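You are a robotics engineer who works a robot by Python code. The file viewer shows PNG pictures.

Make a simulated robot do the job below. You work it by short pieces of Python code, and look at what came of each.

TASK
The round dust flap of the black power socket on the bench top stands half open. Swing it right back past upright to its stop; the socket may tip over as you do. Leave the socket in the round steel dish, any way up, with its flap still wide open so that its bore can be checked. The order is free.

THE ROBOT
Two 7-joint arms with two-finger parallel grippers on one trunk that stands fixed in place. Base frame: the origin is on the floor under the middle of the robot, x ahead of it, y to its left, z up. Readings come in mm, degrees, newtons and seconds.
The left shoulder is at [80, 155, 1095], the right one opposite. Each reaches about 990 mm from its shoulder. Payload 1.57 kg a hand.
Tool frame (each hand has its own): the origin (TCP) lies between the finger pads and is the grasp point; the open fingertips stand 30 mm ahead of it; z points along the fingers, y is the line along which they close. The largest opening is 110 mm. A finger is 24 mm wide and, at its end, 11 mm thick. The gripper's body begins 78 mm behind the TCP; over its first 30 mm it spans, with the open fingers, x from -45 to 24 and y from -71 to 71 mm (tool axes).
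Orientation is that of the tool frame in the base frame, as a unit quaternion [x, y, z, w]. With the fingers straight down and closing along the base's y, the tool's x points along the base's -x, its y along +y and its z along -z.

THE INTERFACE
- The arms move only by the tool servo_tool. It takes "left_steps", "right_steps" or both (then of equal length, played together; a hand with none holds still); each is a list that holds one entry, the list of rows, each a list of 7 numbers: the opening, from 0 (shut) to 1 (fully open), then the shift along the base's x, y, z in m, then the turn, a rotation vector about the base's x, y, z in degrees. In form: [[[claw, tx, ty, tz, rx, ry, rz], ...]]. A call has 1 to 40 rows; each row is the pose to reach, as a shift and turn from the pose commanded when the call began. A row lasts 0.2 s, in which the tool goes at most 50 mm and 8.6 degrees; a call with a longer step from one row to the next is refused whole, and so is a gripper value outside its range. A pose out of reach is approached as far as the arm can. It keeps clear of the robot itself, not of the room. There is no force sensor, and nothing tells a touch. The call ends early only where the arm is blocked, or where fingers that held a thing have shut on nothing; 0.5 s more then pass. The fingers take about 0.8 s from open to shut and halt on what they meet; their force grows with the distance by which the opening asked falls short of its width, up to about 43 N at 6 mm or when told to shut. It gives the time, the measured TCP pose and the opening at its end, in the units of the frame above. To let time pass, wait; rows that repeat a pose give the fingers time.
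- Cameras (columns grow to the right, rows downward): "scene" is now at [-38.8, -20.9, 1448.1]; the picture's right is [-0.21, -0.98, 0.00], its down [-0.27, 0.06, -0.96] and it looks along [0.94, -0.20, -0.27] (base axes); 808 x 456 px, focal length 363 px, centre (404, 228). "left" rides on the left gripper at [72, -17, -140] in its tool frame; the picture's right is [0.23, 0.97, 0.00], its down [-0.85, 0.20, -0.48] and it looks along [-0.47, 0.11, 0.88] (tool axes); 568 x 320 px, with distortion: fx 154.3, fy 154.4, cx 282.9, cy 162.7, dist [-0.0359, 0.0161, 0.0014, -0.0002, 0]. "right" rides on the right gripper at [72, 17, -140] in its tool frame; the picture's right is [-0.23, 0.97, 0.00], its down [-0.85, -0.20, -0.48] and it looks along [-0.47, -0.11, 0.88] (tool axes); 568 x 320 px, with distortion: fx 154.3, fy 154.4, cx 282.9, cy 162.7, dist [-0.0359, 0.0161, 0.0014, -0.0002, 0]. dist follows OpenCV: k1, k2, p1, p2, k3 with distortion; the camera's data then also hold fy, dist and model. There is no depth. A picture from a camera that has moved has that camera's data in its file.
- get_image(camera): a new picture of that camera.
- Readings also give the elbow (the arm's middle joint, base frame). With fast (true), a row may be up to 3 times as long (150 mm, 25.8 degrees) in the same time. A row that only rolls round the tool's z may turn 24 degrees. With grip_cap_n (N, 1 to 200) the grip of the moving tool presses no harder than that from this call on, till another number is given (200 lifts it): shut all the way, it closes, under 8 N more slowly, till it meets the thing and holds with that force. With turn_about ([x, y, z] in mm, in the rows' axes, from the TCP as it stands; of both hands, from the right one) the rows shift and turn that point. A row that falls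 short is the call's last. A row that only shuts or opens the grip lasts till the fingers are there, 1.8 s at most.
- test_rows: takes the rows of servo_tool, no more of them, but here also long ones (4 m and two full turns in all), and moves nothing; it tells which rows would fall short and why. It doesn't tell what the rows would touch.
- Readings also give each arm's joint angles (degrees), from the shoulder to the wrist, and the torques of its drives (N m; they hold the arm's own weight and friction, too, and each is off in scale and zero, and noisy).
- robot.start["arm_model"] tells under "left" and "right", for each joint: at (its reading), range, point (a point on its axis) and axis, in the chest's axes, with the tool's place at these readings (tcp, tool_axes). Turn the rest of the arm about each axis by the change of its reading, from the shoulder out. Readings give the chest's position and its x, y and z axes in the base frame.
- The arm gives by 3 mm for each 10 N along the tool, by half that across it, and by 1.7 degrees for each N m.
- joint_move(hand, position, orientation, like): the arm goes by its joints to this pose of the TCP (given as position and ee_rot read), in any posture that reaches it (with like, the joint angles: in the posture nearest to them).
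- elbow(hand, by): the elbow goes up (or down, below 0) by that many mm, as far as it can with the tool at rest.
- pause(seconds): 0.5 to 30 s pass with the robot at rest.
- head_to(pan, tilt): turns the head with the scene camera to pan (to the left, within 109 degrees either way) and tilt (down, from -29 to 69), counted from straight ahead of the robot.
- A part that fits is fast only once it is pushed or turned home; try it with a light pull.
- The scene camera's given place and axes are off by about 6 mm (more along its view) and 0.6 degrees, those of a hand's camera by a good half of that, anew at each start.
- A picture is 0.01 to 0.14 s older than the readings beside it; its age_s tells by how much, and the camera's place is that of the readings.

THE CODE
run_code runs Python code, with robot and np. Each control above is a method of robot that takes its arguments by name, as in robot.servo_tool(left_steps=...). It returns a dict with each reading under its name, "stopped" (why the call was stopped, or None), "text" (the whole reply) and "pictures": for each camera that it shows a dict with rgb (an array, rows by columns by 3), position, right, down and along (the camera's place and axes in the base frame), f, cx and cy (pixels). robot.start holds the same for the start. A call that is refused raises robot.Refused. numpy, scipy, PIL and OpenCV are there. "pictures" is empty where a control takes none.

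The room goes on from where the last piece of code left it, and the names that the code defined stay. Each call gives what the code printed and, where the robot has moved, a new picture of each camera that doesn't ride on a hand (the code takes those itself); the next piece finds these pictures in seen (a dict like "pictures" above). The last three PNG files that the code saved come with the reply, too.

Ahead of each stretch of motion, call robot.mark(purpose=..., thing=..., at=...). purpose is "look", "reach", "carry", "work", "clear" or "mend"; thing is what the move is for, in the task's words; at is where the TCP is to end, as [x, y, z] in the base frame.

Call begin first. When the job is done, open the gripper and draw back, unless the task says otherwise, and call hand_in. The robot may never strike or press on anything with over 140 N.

Request:
begin()

```text
The code runs in /workdir/runs/start0.
time_s: 0.0
left_position: [604.1, 230.4, 1207.7]
left_ee_rot: [-0.001, 1.0, 0.0, -0.001]
left_opening: 110.0
left_joint angles: [-0.1, 20.1, -2.8, 74.7, -8.2, 84.8, -1.8]
left_joint torques: [-2.3, -17.85, 1.73, -11.42, 0.09, 0.02, -0.2]
left_elbow: [252.1, 213.4, 1446.4]
right_position: [528.0, -259.4, 1225.0]
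right_ee_rot: [0.0, 1.0, 0.001, -0.001]
right_opening: 110.1
right_joint angles: [4.7, 8.4, -1.1, 87.3, -9.0, 83.3, -4.7]
right_joint torques: [-4.17, -12.29, 2.79, -7.52, -0.11, 0.12, 0.22]
right_elbow: [176.3, -223.9, 1470.6]
chest position: [83.3, 0.1, 1094.4]
chest axes: [[1.0, -0.0002, -0.003], [0.0002, 1.0, 0.0001], [0.003, -0.0001, 1.0]]
head pan, tilt: [-12.1, 15.7]
at 0 s; pictures: scene
```

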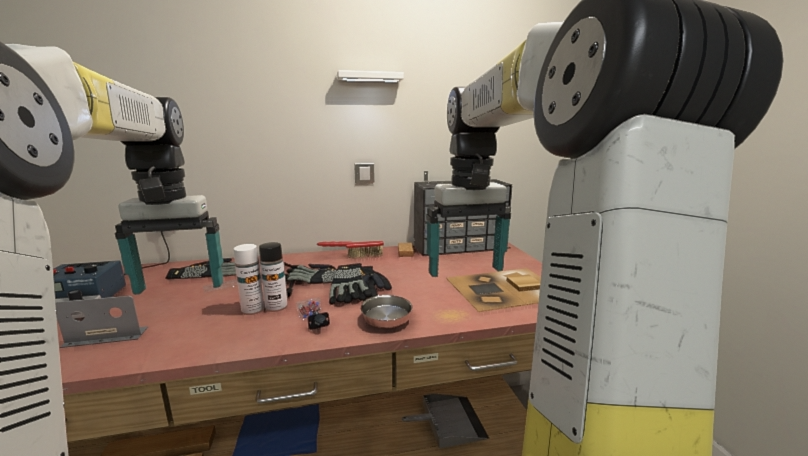

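```python
from PIL import Image
import json
print({k:(v if k not in('pictures','arm_model','text') else None) for k,v in robot.start.items()})
print(robot.start['arm_model'])
pics={}
for c in ['scene','left','right']:
    r=robot.get_image(camera=c)
    print(r.keys())
    p=r['pictures'][c]; pics[c]=p
    print({k:v for k,v in p.items() if k!='rgb'})
im=Image.fromarray(pics['scene']['rgb']).crop((270,260,430,350)).resize((1280,720),Image.LANCZOS); im.save('a.png')
for c in ['left','right']:
    Image.fromarray(pics[c]['rgb']).resize((1136,640),Image.LANCZOS).save(c+'.png')
```

```text
{'stopped': None, 'text': None, 'time_s': 0.0, 'left_position': [604.1, 230.4, 1207.7], 'left_ee_rot': [-0.001, 1.0, 0.0, -0.001], 'left_opening': 110.0, 'left_joint angles': [-0.1, 20.1, -2.8, 74.7, -8.2, 84.8, -1.8], 'left_joint torques': [-2.3, -17.85, 1.73, -11.42, 0.09, 0.02, -0.2], 'left_elbow': [252.1, 213.4, 1446.4], 'right_position': [528.0, -259.4, 1225.0], 'right_ee_rot': [0.0, 1.0, 0.001, -0.001], 'right_opening': 110.1, 'right_joint angles': [4.7, 8.4, -1.1, 87.3, -9.0, 83.3, -4.7], 'right_joint torques': [-4.17, -12.29, 2.79, -7.52, -0.11, 0.12, 0.22], 'right_elbow': [176.3, -223.9, 1470.6], 'chest position': [83.3, 0.1, 1094.4], 'chest axes': [[1.0, -0.0002, -0.003], [0.0002, 1.0, 0.0001], [0.003, -0.0001, 1.0]], 'head pan, tilt': [-12.1, 15.7], 'pictures': None, 'arm_model': None}
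{'left': {'at': [-0.11, 20.08, -2.77, 74.71, -8.24, 84.77, -1.78], 'range': [[-129.0, 129.0], [-84.0, 118.0], [-147.0, 147.0], [2.0, 147.0], [-164.0, 164.0], [-115.0, 115.0], [-172.0, 172.0]], 'point': [[-2.9, 131.2, -147.7], [-3.3, 155.1, 0.3], [36.7, 172.6, 109.6], [166.4, 213.2, 351.2], [280.4, 222.2, 379.6], [515.9, 229.5, 359.3], [516.2, 229.5, 289.3]], 'axis': [[-0.003, 0.1594, 0.9872], [0.0024, 0.9872, -0.1594], [-0.3405, -0.149, -0.9284], [-0.043, 0.9888, -0.143], [-0.9958, -0.0308, 0.0861], [-0.031, 0.9995, -0.0003], [-0.0052, 0.0001, 1.0]], 'slides': [False, False, False, False, False, False, False], 'tcp': [517.1, 229.5, 116.3], 'tool_axes': [[-1.0, 0.0002, -0.0052], [0.0002, 1.0, -0.0001], [0.0052, -0.0001, -1.0]]}, 'right': {'at': [4.67, 8.43, -1.05, 87.3, -9.02, 83.33, -4.73], 'range': [[-129.0, 129.0], [-84.0, 118.0], [-147.0, 147.0], [2.0, 147.0], [-164.0, 164.0], [-115.0, 115.0], [-172.0, 172.0]], 'point': [[-2.9, -131.0, -147.7], [-3.3, -154.9, 0.4], [13.5, -174.8, 115.1], [90.7, -224.2, 376.7], [204.7, -239.7, 402.2], [438.9, -259.1, 375.9], [439.3, -259.1, 305.9]], 'axis': [[0.003, 0.1592, -0.9872], [0.0809, 0.984, 0.159], [0.1431, -0.1693, 0.9751], [0.099, 0.9828, 0.1561], [0.9904, -0.0821, -0.1112], [0.0827, 0.9966, 0.0003], [0.005, -0.0001, -1.0]], 'slides': [False, False, False, False, False, False, False], 'tcp': [440.1, -259.1, 132.9], 'tool_axes': [[-1.0, 0.0003, -0.005], [0.0003, 1.0, -0.0001], [0.005, -0.0001, -1.0]]}}
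dict_keys(['stopped', 'text', 'taken', 'pictures'])
{'position': array([ -38.8,  -20.9, 1448.1]), 'right': array([-2.101e-01, -9.777e-01,  6.000e-04]), 'down': array([-0.2678,  0.057 , -0.9618]), 'along': array([ 0.9403, -0.2022, -0.2738]), 'f': 363.3, 'cx': 404.0, 'cy': 228.0, 'age_s': 0.047}
dict_keys(['stopped', 'text', 'taken', 'pictures'])
{'position': array([ 533.9,  213. , 1347.5]), 'right': array([-0.2265,  0.974 , -0.001 ]), 'down': array([0.8552, 0.1994, 0.4785]), 'along': array([ 0.4663,  0.1076, -0.8781]), 'f': 154.3, 'cx': 282.9, 'cy': 162.7, 'fy': 154.4, 'dist': array([-0.0359,  0.0161,  0.0014, -0.0002,  0.    ]), 'model': 'radial', 'age_s': 0.03}
dict_keys(['stopped', 'text', 'taken', 'pictures'])
{'position': array([ 456.1, -244.3, 1364.4]), 'right': array([2.269e-01, 9.739e-01, 7.000e-04]), 'down': array([ 0.8548, -0.1994,  0.479 ]), 'along': array([ 0.4667, -0.108 , -0.8778]), 'f': 154.3, 'cx': 282.9, 'cy': 162.7, 'fy': 154.4, 'dist': array([-0.0359,  0.0161,  0.0014, -0.0002,  0.    ]), 'model': 'radial', 'age_s': 0.024}
at 0 s; pictures: a.png, left.png, right.png
```

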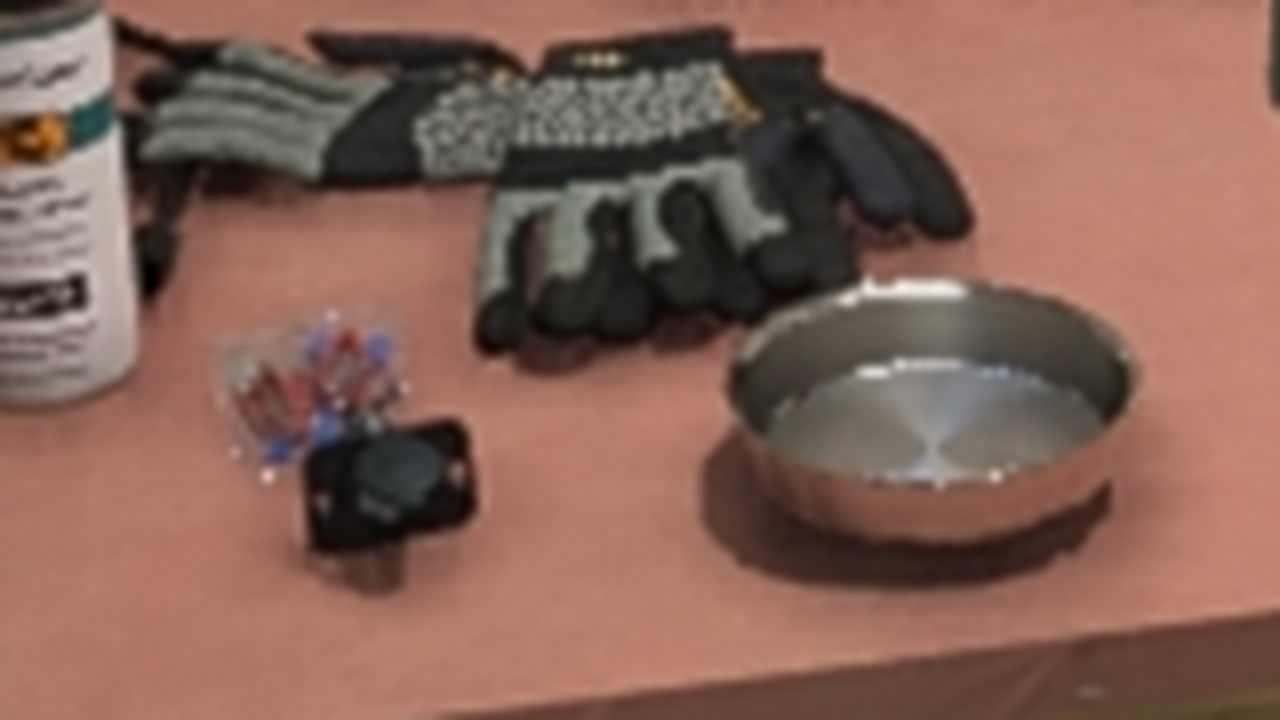

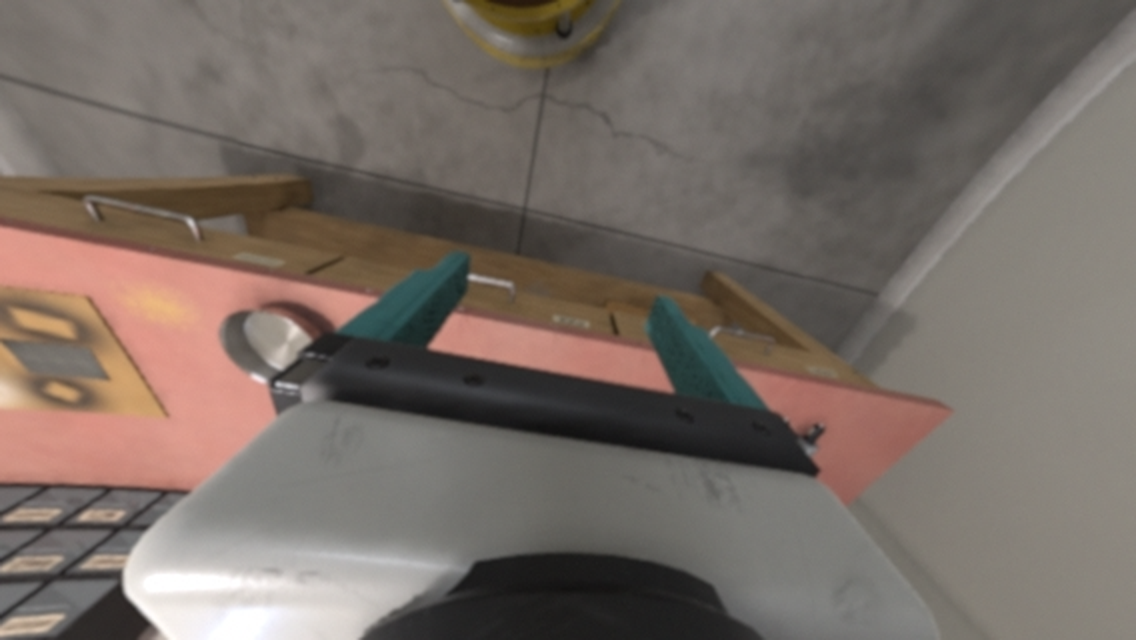

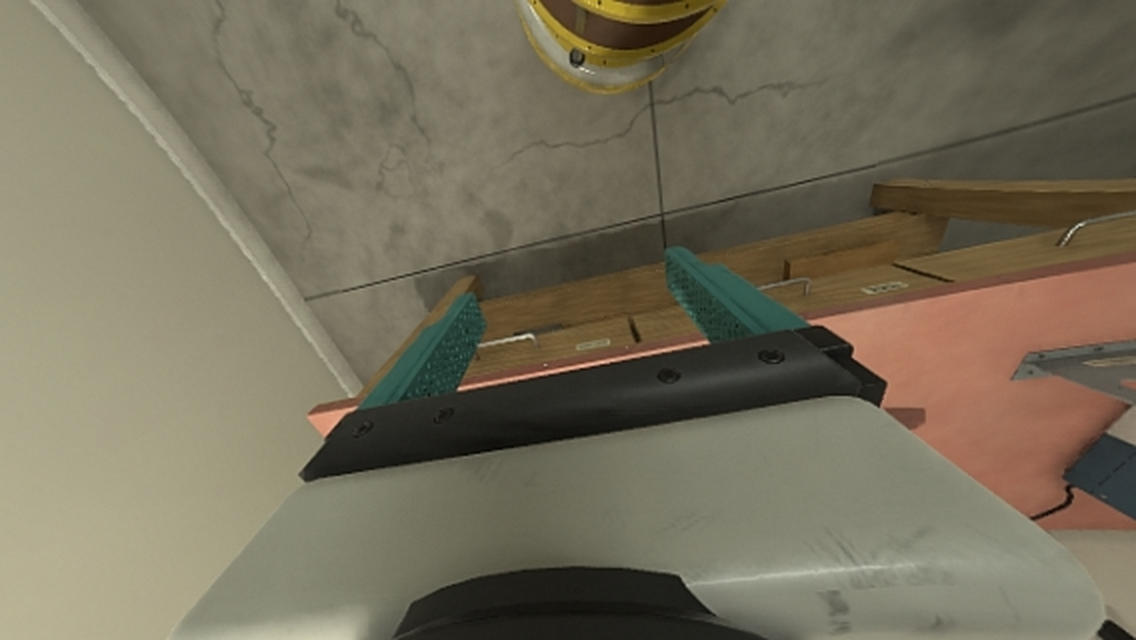

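```python
import cv2
from scipy.spatial.transform import Rotation as Rot
def ray(p,u,v):
    if 'dist' in p and p.get('dist') is not None:
        K=np.array([[p['f'],0,p['cx']],[0,p['fy'],p['cy']],[0,0,1]])
        x,y=cv2.undistortPoints(np.array([[[u,v]]],float),K,np.array(p['dist']))[0,0]
    else:
        x=(u-p['cx'])/p['f']; y=(v-p['cy'])/p['f']
    d=p['right']*x+p['down']*y+p['along']
    return np.array(p['position'],float),d/np.linalg.norm(d)
def proj(p,X):
    X=np.atleast_2d(np.array(X,float))-p['position']
    c=np.stack([X@p['right'],X@p['down'],X@p['along']],1)
    if 'dist' in p and p.get('dist') is not None:
        K=np.array([[p['f'],0,p['cx']],[0,p['fy'],p['cy']],[0,0,1]])
        return cv2.projectPoints(c,np.zeros(3),np.zeros(3),K,np.array(p['dist']))[0][:,0]
    return np.stack([p['cx']+p['f']*c[:,0]/c[:,2],p['cy']+p['f']*c[:,1]/c[:,2]],1)
def tri(*rs):
    A=np.zeros((3,3));b=np.zeros(3)
    for o,d in rs:
        M=np.eye(3)-np.outer(d,d);A+=M;b+=M@o
    X=np.linalg.solve(A,b)
    return X,[np.linalg.norm((np.eye(3)-np.outer(d,d))@(X-o)) for o,d in rs]
def onz(p,u,v,z):
    o,d=ray(p,u,v); return o+d*(z-o[2])/d[2]
def crop(p,box,s,name,gamma=1.0,grid=True):
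    a=p['rgb'].astype(float)/255
    a=(np.clip(a,0,1)**gamma*255).astype(np.uint8)
    im=Image.fromarray(a).crop(box).resize(((box[2]-box[0])*s,(box[3]-box[1])*s),Image.BICUBIC)
    if grid:
        from PIL import ImageDraw
        d=ImageDraw.Draw(im)
        for u in range((box[0]//10+1)*10,box[2],10):
            x=(u-box[0]+.5)*s; d.line([(x,0),(x,8)],fill='yellow'); d.text((x+2,8),str(u),fill='yellow')
        for v in range((box[1]//10+1)*10,box[3],10):
            y=(v-box[1]+.5)*s; d.line([(0,y),(8,y)],fill='yellow'); d.text((10,y-4),str(v),fill='yellow')
    im.save(name); return im
np.set_printoptions(precision=1,suppress=True)
S=pics['scene'];L=pics['left'];R=pics['right']
print('dish',tri(ray(S,386.3,307.7),ray(L,137,172)))
print('cardboard corner near',tri(ray(S,478,311),ray(L,44,148)))
print('cardboard corner far',tri(ray(S,446,278),ray(L,84,208)))
print('bracket corner',tri(ray(S,141,338),ray(R,506,189)))
# average several frames
fr=[robot.get_image(camera='scene')['pictures']['scene']['rgb'].astype(float) for i in range(8)]
S2=dict(S);S2['rgb']=np.mean(fr,0).astype(np.uint8)
crop(S2,(290,290,345,340),18,'a.png',0.5)
crop(S2,(40,220,560,400),3,'b.png',0.9)
```

```text
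dish (array([ 875.6, -167.1,  952.2]), [np.float64(1.2022743910363922), np.float64(1.2022743910363107)])
cardboard corner near (array([ 875.1, -446. ,  912.4]), [np.float64(3.2801074453103385), np.float64(3.28010744531056)])
cardboard corner far (array([1122.1, -427.6,  915.9]), [np.float64(3.882160040060847), np.float64(3.882160040061096)])
bracket corner (array([1028.6,  532.5,  864.6]), [np.float64(12.353823026820185), np.float64(12.353823026819938)])
at 0 s; pictures: a.png, b.png
```

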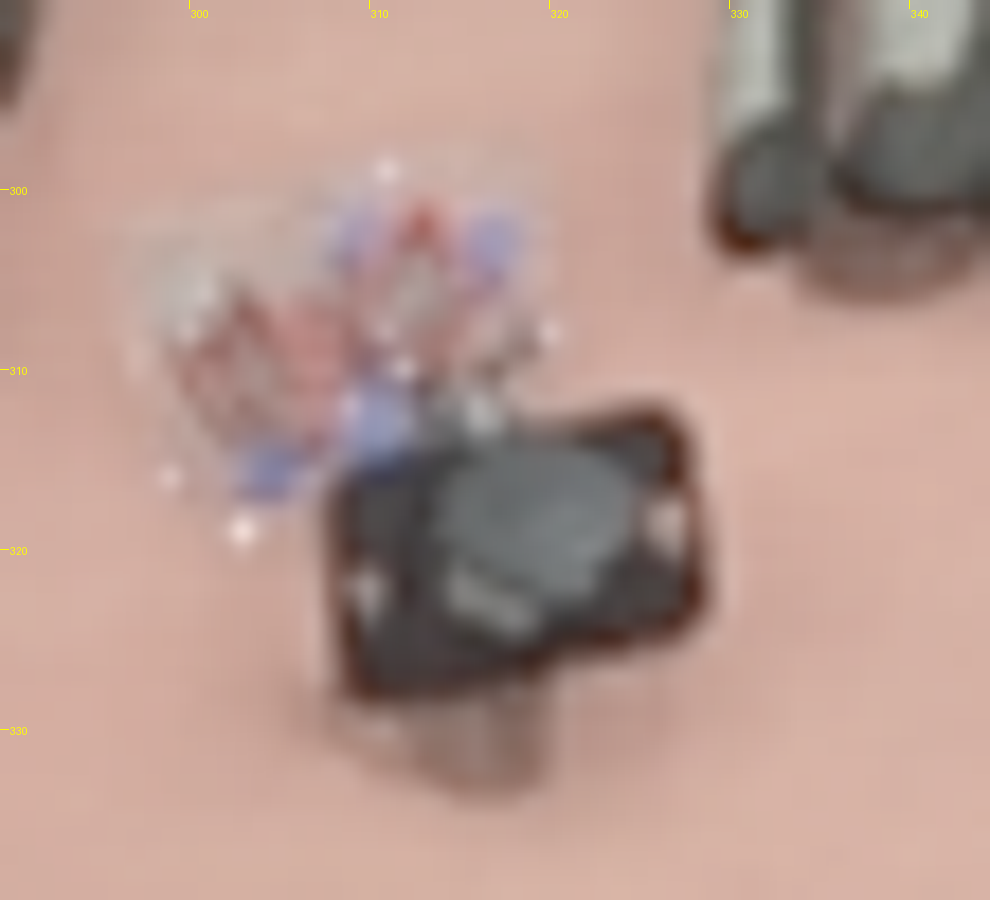

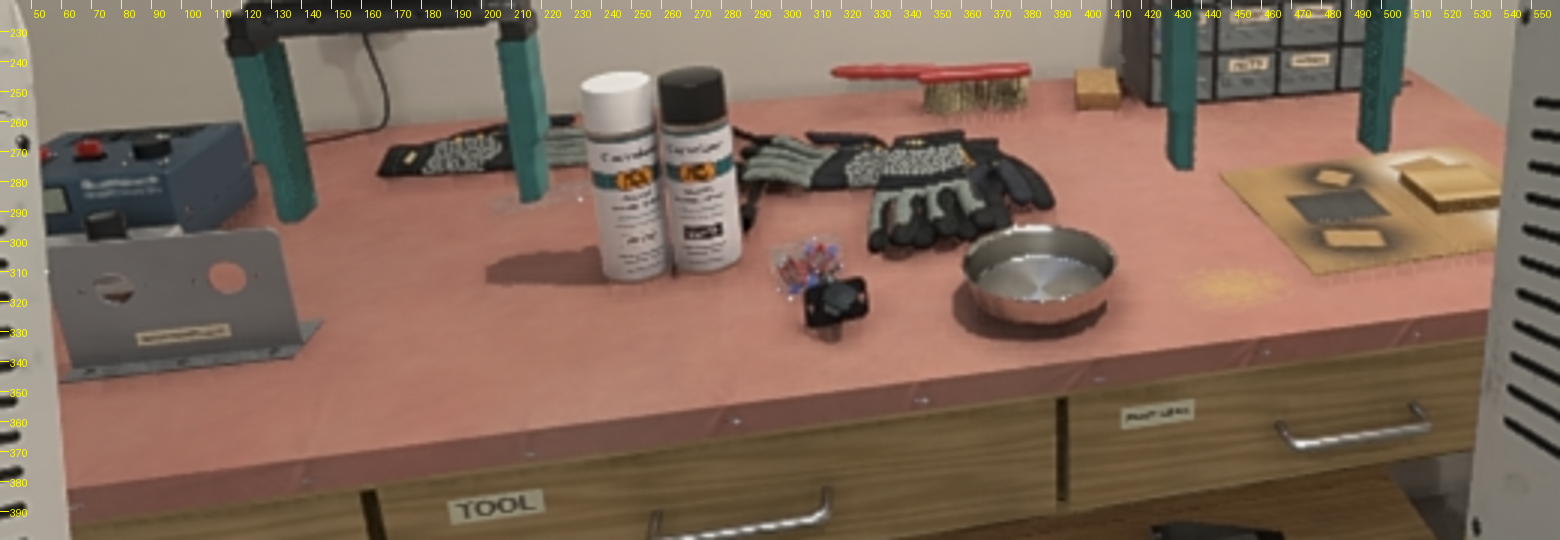

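```python
for n,(u,v,z) in dict(sock=(318.5,320.5,932),BL=(309,328,914),BR=(329,324,914),TL=(308,316,950),TR=(327,311.5,950),box=(303,319,914),box2=(320,313,914),can1=(250,313,914),can2=(276,310,914),edge1=(300,352,914),edge2=(500,327,914),dishb=(386,327,914),glove=(331,303,914),dl=(360.5,309,952),dr=(412,307,952)).items():
    print(n,onz(S,u,v,z))
```

```text
sock [877.9  21.3 932. ]
BL [874.9  47.7 914. ]
BR [884.5  -6.  914. ]
TL [875.9  47.8 950. ]
TR [890.3  -2.7 950. ]
box [927.6  66.1 914. ]
box2 [952.6  18.9 914. ]
can1 [995.7 220.5 914. ]
can2 [998.6 147.8 914. ]
edge1 [767.4  65.2 914. ]
edge2 [ 770.5 -464.6  914. ]
dishb [ 835.9 -158.7  914. ]
glove [1009.4  -14.1  914. ]
dl [881.4 -94.5 952. ]
dr [ 862.6 -238.   952. ]
at 0 s; pictures: none, as the robot has not moved
```

```python
from scipy.spatial.transform import Slerp
cmd={h:[np.array(robot.start[h+'_position']),Rot.from_quat(robot.start[h+'_ee_rot']),1.0] for h in['left','right']}
R0=Rot.from_quat([0,1,0,0])
def ori(pitch,yaw,roll=0): return Rot.from_euler('z',yaw,degrees=True)*Rot.from_euler('y',-pitch,degrees=True)*R0*Rot.from_euler('z',roll,degrees=True)
def ease(t): return 0.5-0.5*np.cos(np.pi*t)
def plan(h,P,Q=None,g=None,n=None,v=35,w=7):
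    p0,q0,g0=cmd[h]; P=np.array(P,float); Q=q0 if Q is None else Q; g=g0 if g is None else g
    rv=(Q*q0.inv()).as_rotvec(degrees=True)
    if n is None: n=int(max(2,np.ceil(1.58*max(np.linalg.norm(P-p0)/v,np.linalg.norm(rv)/w))))
    rows=[]
    for i in range(1,n+1):
        s=ease(i/n); rows.append([float(g0+(g-g0)*s),*((P-p0)*s/1000).tolist(),*(rv*s).tolist()])
    return rows
last=None
def show(r):
    print('stopped',r['stopped'],'t',r.get('time_s'))
    for h in['left','right']:
        print(h,r.get(h+'_position'),r.get(h+'_ee_rot'),r.get(h+'_opening'),'J',r.get(h+'_joint angles'),'T',r.get(h+'_joint torques'),'E',r.get(h+'_elbow'))
def run(left=None,right=None,**kw):
    global last
    a={}
    if left is not None:a['left_steps']=[left]
    if right is not None:a['right_steps']=[right]
    r=robot.servo_tool(**a,**kw); last=r
    for h,rows in(('left',left),('right',right)):
        if rows is None: continue
        e=rows[-1]
        cmd[h]=[cmd[h][0]+np.array(e[1:4])*1000,Rot.from_rotvec(e[4:7],degrees=True)*cmd[h][1],e[0]]
    show(r)
    if r['stopped']: print(r['text'])
    return r
def test(left=None,right=None):
    a={}
    if left is not None:a['left_steps']=[left]
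    if right is not None:a['right_steps']=[right]
    r=robot.test_rows(**a); print(r['text']); return r
def snap(c,n=6):
    ps=[robot.get_image(camera=c)['pictures'][c] for i in range(n)]
    p=dict(ps[-1]); p['rgb']=np.mean([q['rgb'].astype(float) for q in ps],0); return p
sock=np.array([880,21,932.])
for pit in (25,30,35,40):
    Q=ori(pit,12); z=Q.apply([0,0,1])
    print(pit); test(right=plan('right',sock-20*z,Q))
```

```text
25
every row is in reach
30
every row is in reach
35
every row is in reach
40
every row is in reach
at 0 s; pictures: scene
```

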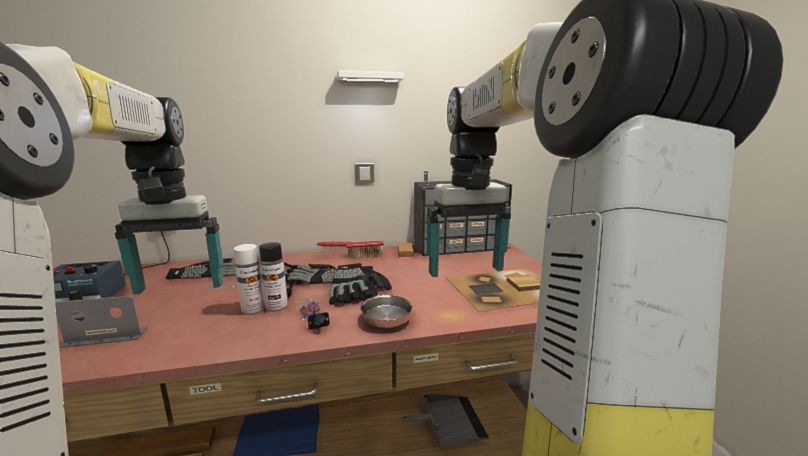

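```python
Q=ori(30,12); z=Q.apply([0,0,1]); P=sock-100*z
robot.mark(purpose='reach',thing='black power socket',at=P.tolist())
r=run(right=plan('right',P,Q,g=0.8))
R1=snap('right'); S1=snap('scene')
print({k:v for k,v in R1.items() if k!='rgb'})
u,v=proj(R1,sock)[0]; print(u,v)
crop(R1,(0,0,568,320),2,'a.png',grid=False)
crop(R1,(int(u)-40,int(v)-35,int(u)+40,int(v)+35),13,'b.png',0.5)
```

```text
stopped None t 5.3
left [605.1, 230.6, 1207.7] [-0.001, 1.0, 0.0, -0.001] 110.0 J [-0.1, 20.0, -2.8, 74.7, -8.2, 84.9, -1.8] T [-2.51, -17.99, 1.39, -10.89, 0.06, 0.03, -0.18] E [249.1, 212.4, 1443.2]
right [828.8, 9.9, 1019.3] [-0.102, 0.961, 0.025, 0.257] 89.9 J [-13.6, 48.1, 1.6, 68.2, -17.6, 36.7, 11.5] T [-6.05, -23.03, 2.8, -7.86, -0.13, -0.51, 0.19] E [389.6, -118.6, 1337.1]
{'position': array([ 697.7,    0.2, 1105.4]), 'right': array([-0. ,  1. ,  0.1]), 'down': array([ 0.5, -0.1,  0.8]), 'along': array([ 0.8,  0.1, -0.5]), 'f': 154.3, 'cx': 282.9, 'cy': 162.7, 'fy': 154.4, 'dist': array([-0.,  0.,  0., -0.,  0.]), 'model': 'radial', 'age_s': 0.044}
283.248172171994 131.18600650850462
at 5 s; pictures: scene, a.png, b.png
```

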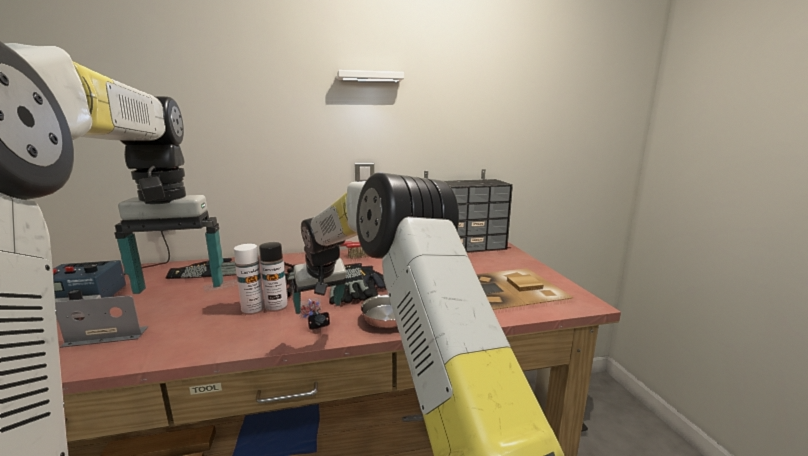

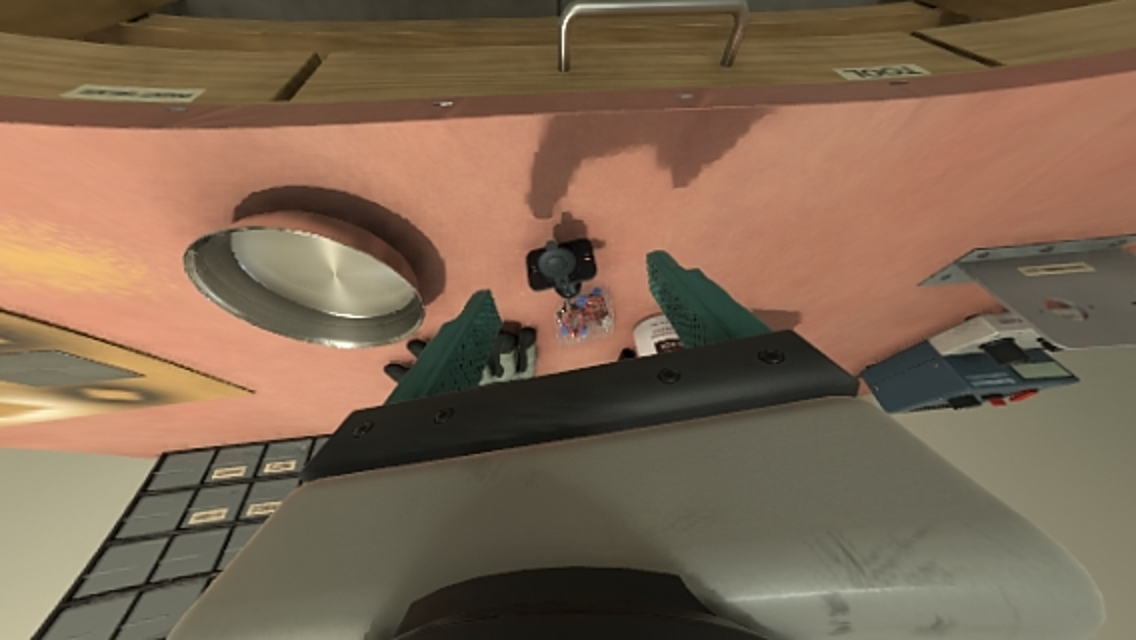

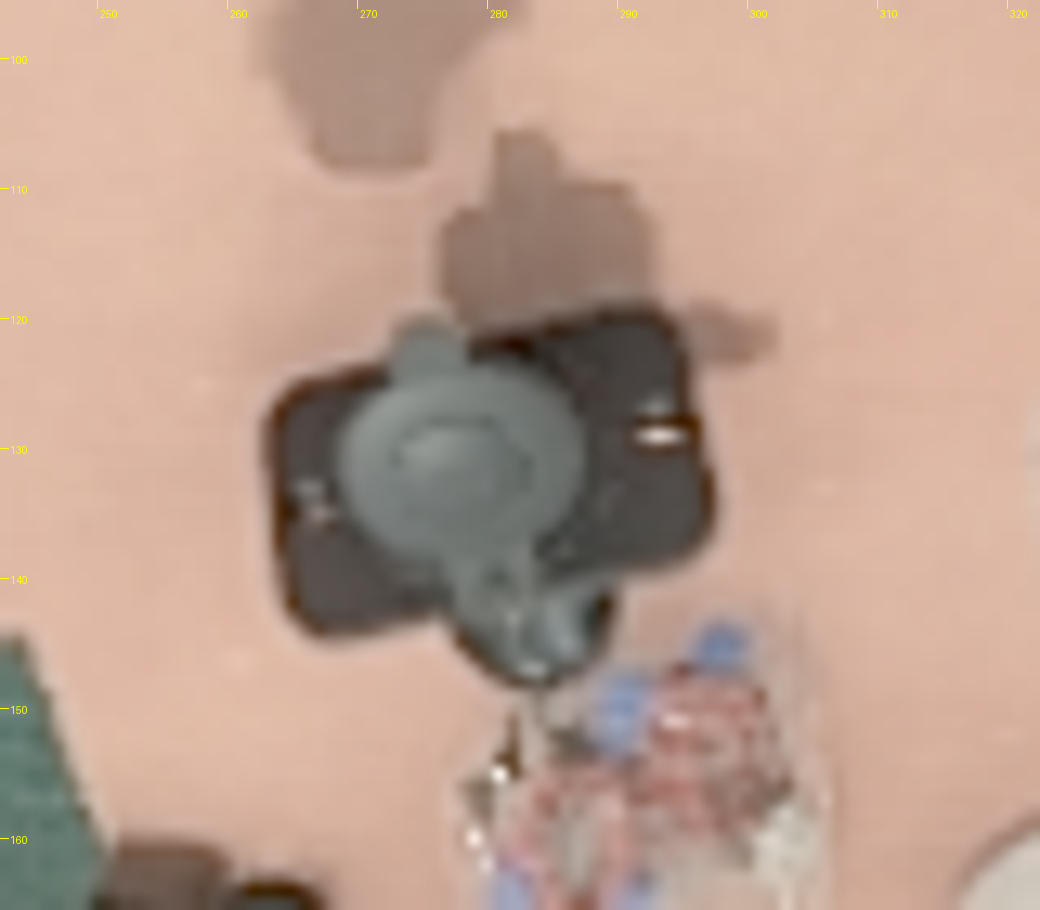

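```python
np.set_printoptions(precision=2,suppress=True)
def rect(p,center,right,up,span,name,px=900,gamma=0.5,marks=None):
    # resample on a plane
    t=(np.arange(px)+.5)/px*span-span/2
    A,B=np.meshgrid(t,-t)
    X=np.array(center)+A[...,None]*np.array(right)+B[...,None]*np.array(up)
    uv=proj(p,X.reshape(-1,3)).reshape(px,px,2).astype(np.float32)
    im=cv2.remap(p['rgb'].astype(np.float32),uv[...,0],uv[...,1],cv2.INTER_CUBIC)
    im=(np.clip(im/255,0,1)**gamma*255).astype(np.uint8)
    Image.fromarray(im).save(name); return im
crop(R1,(85,85,230,185),8,'a.png',0.8)
crop(S2,(350,285,425,340),14,'b.png',0.8)
crop(L,(100,140,180,200),13,'c.png',0.8)
print('bracket',tri(ray(R1,459,143),ray(R,506,189)),tri(ray(R1,459,143),ray(S,147,326)))
print('cardb far',tri(ray(R1,127,196),ray(S,446,278),ray(L,84,208)))
print('dish centre',tri(ray(R1,167.5,138),ray(S,386.3,314.7)))
```

```text
bracket (array([1013.87,  510.05,  892.22]), [np.float64(0.5054271419647082), np.float64(0.5054271419650342)]) (array([1007.65,  498.75,  897.89]), [np.float64(0.821833623501545), np.float64(0.8218336235015623)])
cardb far (array([1125.8 , -430.25,  910.55]), [np.float64(5.759518830429662), np.float64(2.142035208918586), np.float64(6.7769815732317)])
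dish centre (array([ 887.32, -167.72,  921.22]), [np.float64(1.0730345147900597), np.float64(1.0730345147899962)])
at 5 s; pictures: a.png, b.png, c.png
```

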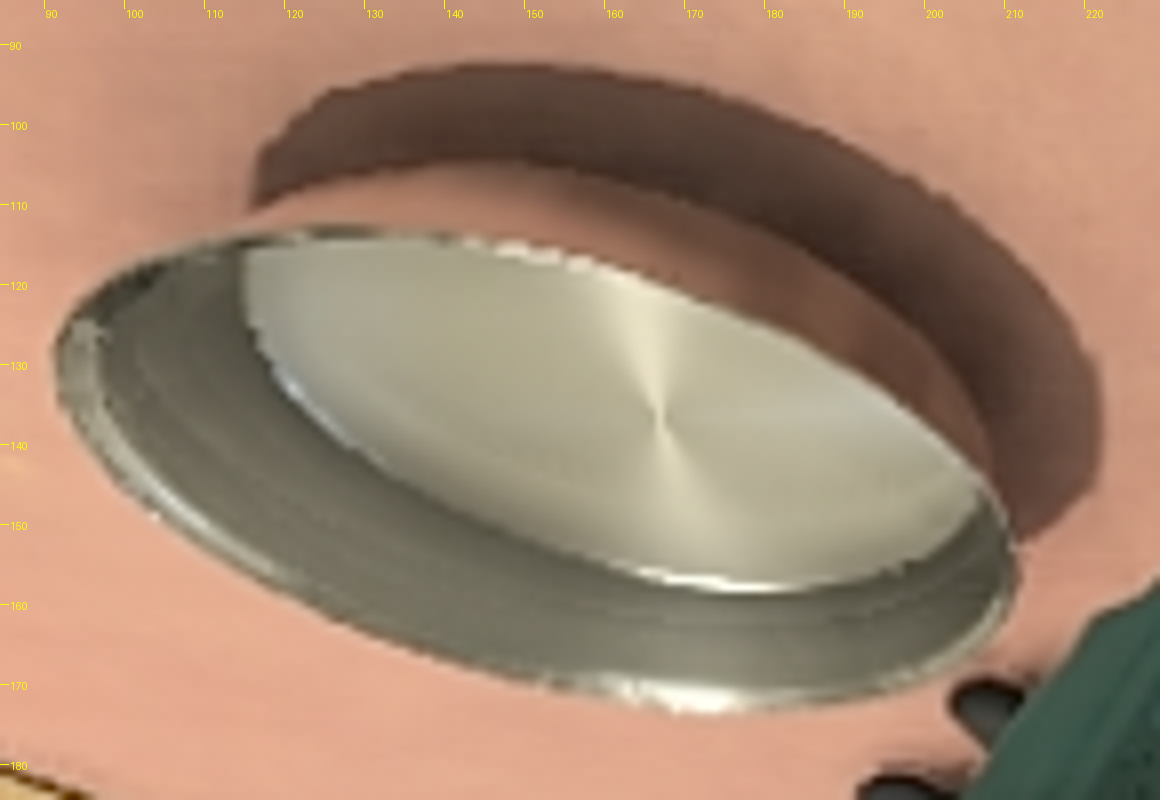

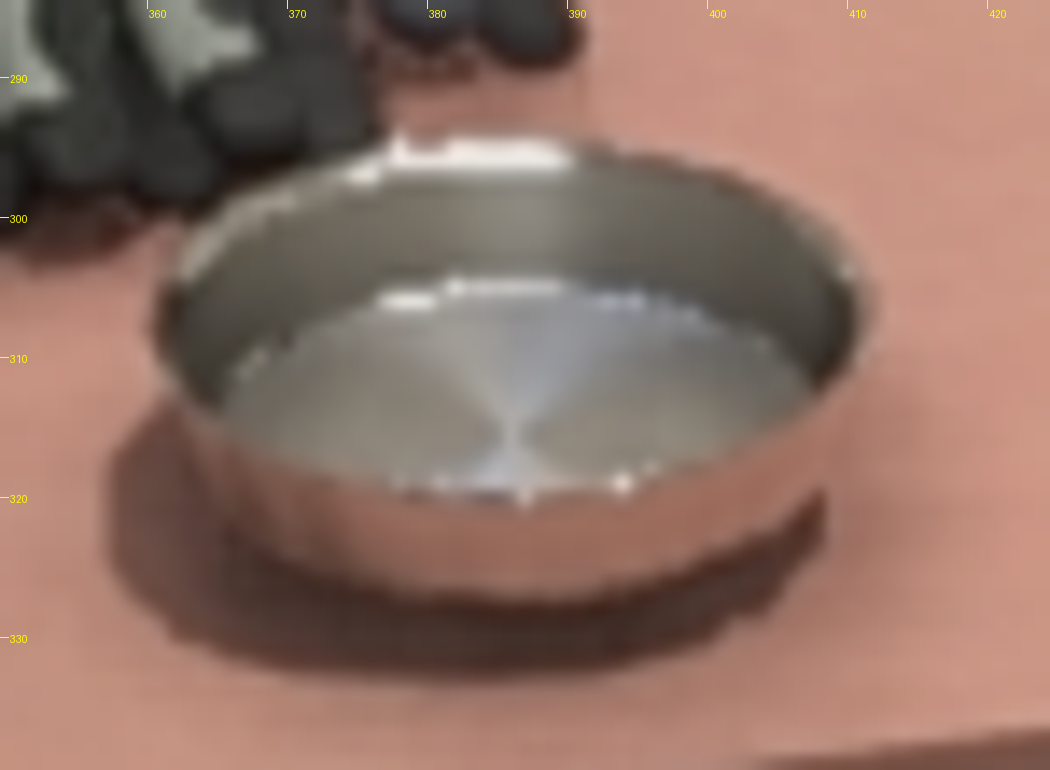

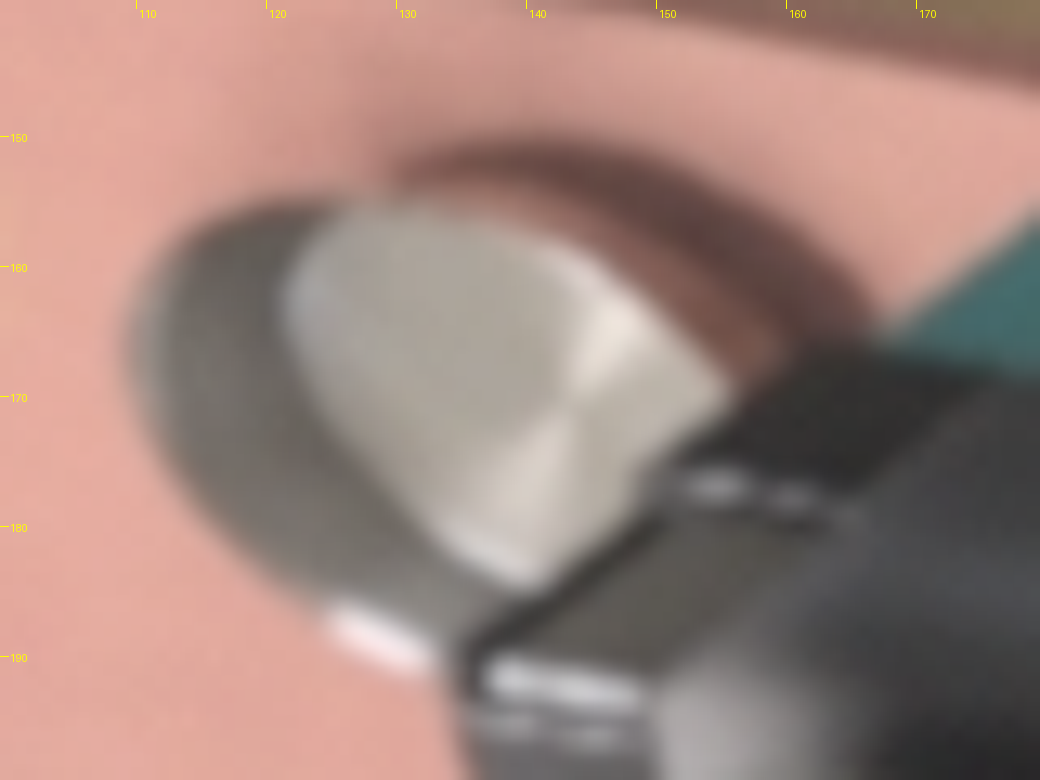

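```python
a,b,c=ray(R1,167,136.5),ray(S,386,315.3),ray(L,143,170.5)
print(tri(a,b,c));print(tri(a,b));print(tri(a,c));print(tri(b,c))
from scipy.optimize import least_squares
rimR=[(91,130),(97,120),(113,113),(130,112.5),(158,116.5),(180,124.5),(200,138),(210,150),(211.5,157),(203,168),(180,173.5),(160,172),(130,164),(105,150),(95,140)]
rimS=[(360.3,308),(363,302),(375,296),(386,294.5),(400,296.3),(409,302),(411.8,307),(408,312.5),(397,318.5),(386,320),(373,318.5),(363,313)]
rimL=[(109,166),(113,157.5),(123,154.3),(133,155),(145,159.5),(156,169),(130,191),(120,184),(112,175)]
def res(q):
    o=[]
    for p,l in((R1,rimR),(S,rimS),(L,rimL)):
        for u,v in l: o.append(np.linalg.norm(onz(p,u,v,q[2])[:2]-q[:2])-q[3])
    return o
f=least_squares(res,[880,-167,950,72]);print(f.x,np.array(res(f.x)))
for zb in (905,910,915,920):
    print(zb,onz(R1,267,124.6,zb),onz(R1,291,119.2,zb),onz(S,311,328.3,zb),onz(S,327,324.8,zb))
```

```text
(array([ 884.84, -167.94,  923.66]), [np.float64(4.110543155630761), np.float64(1.9332645836848779), np.float64(6.031600922347778)])
(array([ 883.62, -166.22,  921.49]), [np.float64(1.1013172320848164), np.float64(1.1013172320845526)])
(array([ 906.46, -189.52,  901.23]), [np.float64(4.799275756590907), np.float64(4.799275756591253)])
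(array([ 885.1 , -168.72,  925.67]), [np.float64(3.9747752929766182), np.float64(3.9747752929767812)])
[ 891.42 -171.52  946.64   74.37] [-1.42  0.2   3.17  3.68  4.78  4.17  0.86 -0.69 -2.1  -6.44 -7.56 -7.92
 -6.01 -4.82 -3.28  2.09  2.21  1.74  1.02 -1.68 -6.03 -3.52 -4.88  0.08
  1.76  2.39  1.31  7.64  3.15 -1.89 -3.88 -4.69 -6.71 12.92 10.62  9.74]
905 [889.06  -4.39 905.  ] [880.54  37.32 905.  ] [887.51  43.34 905.  ] [896.91  -0.2  905.  ]
910 [884.29  -4.27 910.  ] [875.98  36.39 910.  ] [878.98  42.75 910.  ] [888.29  -0.39 910.  ]
915 [879.51  -4.16 915.  ] [871.42  35.47 915.  ] [870.45  42.16 915.  ] [879.68  -0.58 915.  ]
920 [874.74  -4.04 920.  ] [866.86  34.54 920.  ] [861.93  41.57 920.  ] [871.07  -0.77 920.  ]
at 5 s; pictures: none, as the robot has not moved
```

```python
sock=np.array([878.5,16.5,933.])
Q=ori(30,12); z=Q.apply([0,0,1]); P=sock-50*z
robot.mark(purpose='reach',thing='black power socket',at=P.tolist())
r=run(right=plan('right',P,Q,g=0.7)); rR2=r
R2=snap('right',10); S3=snap('scene')
print({k:v for k,v in R2.items() if k!='rgb'})
u,v=proj(R2,sock)[0]; print(u,v)
crop(R2,(0,0,568,320),2,'a.png',grid=False)
crop(R2,(int(u)-50,int(v)-35,int(u)+50,int(v)+45),12,'b.png',0.5)
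crop(S3,(280,280,360,345),13,'c.png',0.6)
```

```text
stopped None t 6.4
left [605.0, 230.7, 1207.7] [-0.001, 1.0, 0.0, -0.001] 110.0 J [-0.1, 20.0, -2.8, 74.7, -8.2, 84.9, -1.8] T [-2.85, -17.83, 1.53, -11.81, 0.1, 0.06, -0.19] E [249.1, 212.4, 1443.2]
right [852.3, 10.5, 975.9] [-0.099, 0.961, 0.026, 0.259] 76.9 J [-12.6, 54.2, 1.7, 63.5, -17.4, 34.9, 10.8] T [-6.76, -24.95, 2.27, -7.62, -0.2, -0.65, 0.33] E [413.5, -112.1, 1305.0]
{'position': array([ 718.4,    1.2, 1061.6]), 'right': array([-0.01,  0.99,  0.11]), 'down': array([ 0.53, -0.09,  0.84]), 'along': array([ 0.85,  0.07, -0.53]), 'f': 154.3, 'cx': 282.9, 'cy': 162.7, 'fy': 154.4, 'dist': array([-0.04,  0.02,  0.  , -0.  ,  0.  ]), 'model': 'radial', 'age_s': 0.021}
282.337288232779 144.00951107841766
at 6 s; pictures: scene, a.png, b.png, c.png
```

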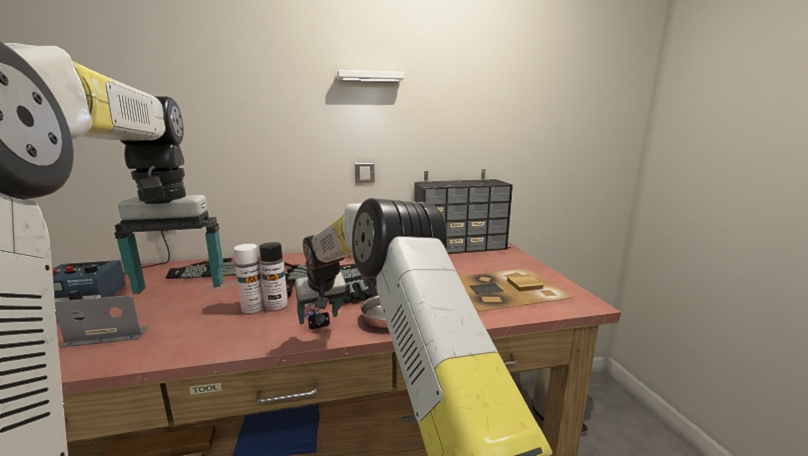

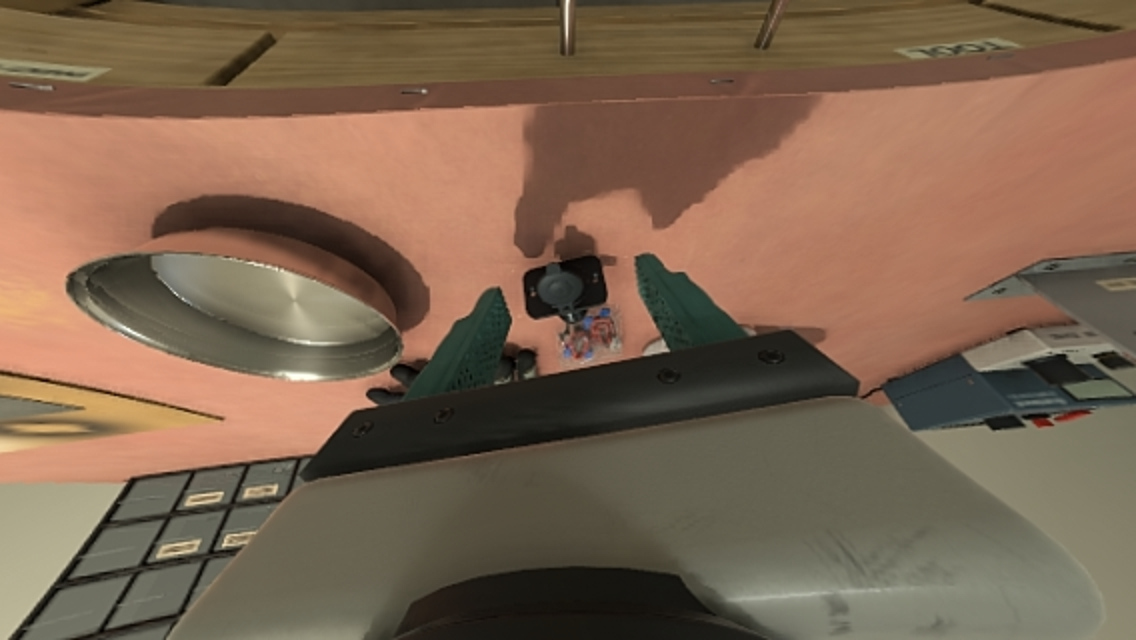

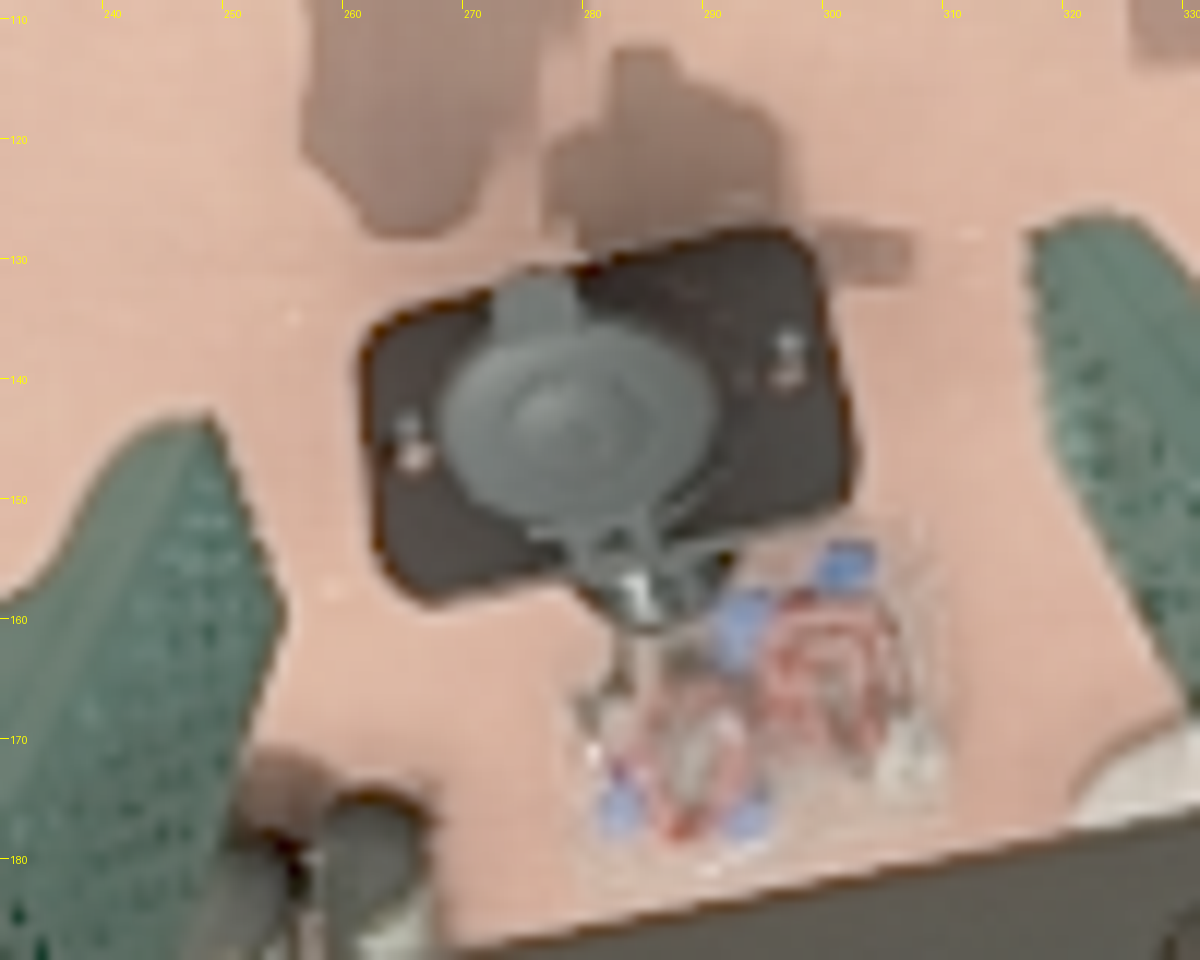

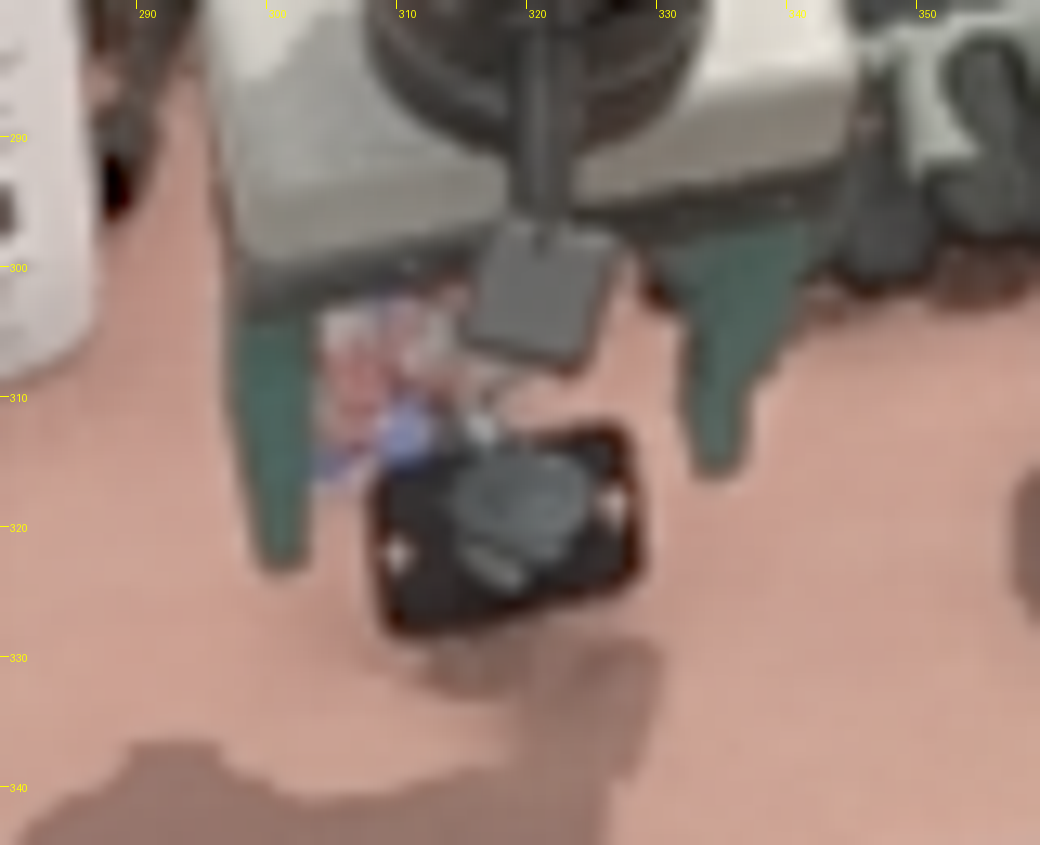

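```python
from PIL import ImageDraw
def sheet(items,name,h=12,s=10,cols=5,gamma=0.8):
    W=(2*h+1)*s; rows=(len(items)+cols-1)//cols
    out=Image.new('RGB',(cols*W,rows*W))
    for i,(lab,p,u,v) in enumerate(items):
        t=(np.arange(W)+.5)/s-(h+.5)
        U,V=np.meshgrid(u+t,v+t)
        im=cv2.remap(p['rgb'].astype(np.float32),U.astype(np.float32),V.astype(np.float32),cv2.INTER_CUBIC)
        im=Image.fromarray((np.clip(im/255,0,1)**gamma*255).astype(np.uint8)); d=ImageDraw.Draw(im)
        c=W/2
        for a,b in((-14,-5),(5,14)):
            d.line([(c+a,c),(c+b,c)],fill='cyan'); d.line([(c,c+a),(c,c+b)],fill='cyan')
        d.text((3,3),f'{lab} {u:.1f},{v:.1f}',fill='yellow'); out.paste(im,((i%cols)*W,(i//cols)*W))
    out.save(name)
cams=dict(S=S2,L=L,R=R,R1=R1,R2=R2,S3=S3)
obs={'dish':dict(S=(386,315.3),R1=(167,136.5),R2=(148.5,152.5),L=(143,170.5)),
'brk':dict(R=(505,189.5),R1=(459,143),R2=(482,150),S=(147,326)),
'card':dict(R1=(127,196),R2=(112,209.5),S=(446,277),L=(84,208)),
's1':dict(S=(285,360),R1=(343,48),R2=(361,40.5)),
's2':dict(S=(346.5,353),R1=(221.5,52),R2=(207,46)),
's3':dict(S=(405.5,346),R1=(86,54),R2=(15,43))}
sheet([(k+c,cams[c],*uv) for k,o in obs.items() for c,uv in o.items()],'a.png')
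def T(r,h): return np.array(r[h+'_position']),Rot.from_quat(r[h+'_ee_rot'])
p,q=T(rR2,'right')
for pt in ([12,38.5,30],[-12,38.5,30],[12,-38.5,30],[-12,-38.5,30],[12,44,30],[12,-44,30]):
    print(pt,proj(R2,p+q.apply(pt)),proj(S3,p+q.apply(pt)))
print(S3['position'],S3['along'],S['along'])
```

```text
[12, 38.5, 30] [[311.85 132.75]] [[307.52 323.04]]
[-12, 38.5, 30] [[314.63 151.42]] [[305.87 315.3 ]]
[12, -38.5, 30] [[247.88 146.94]] [[336.35 317.01]]
[-12, -38.5, 30] [[254.13 164.05]] [[334.31 309.59]]
[12, 44, 30] [[316.62 131.71]] [[305.4  323.48]]
[12, -44, 30] [[243.54 147.92]] [[338.34 316.59]]
[ -37.6  -20.  1448.1] [ 0.94 -0.2  -0.27] [ 0.94 -0.2  -0.27]
at 6 s; pictures: a.png
```

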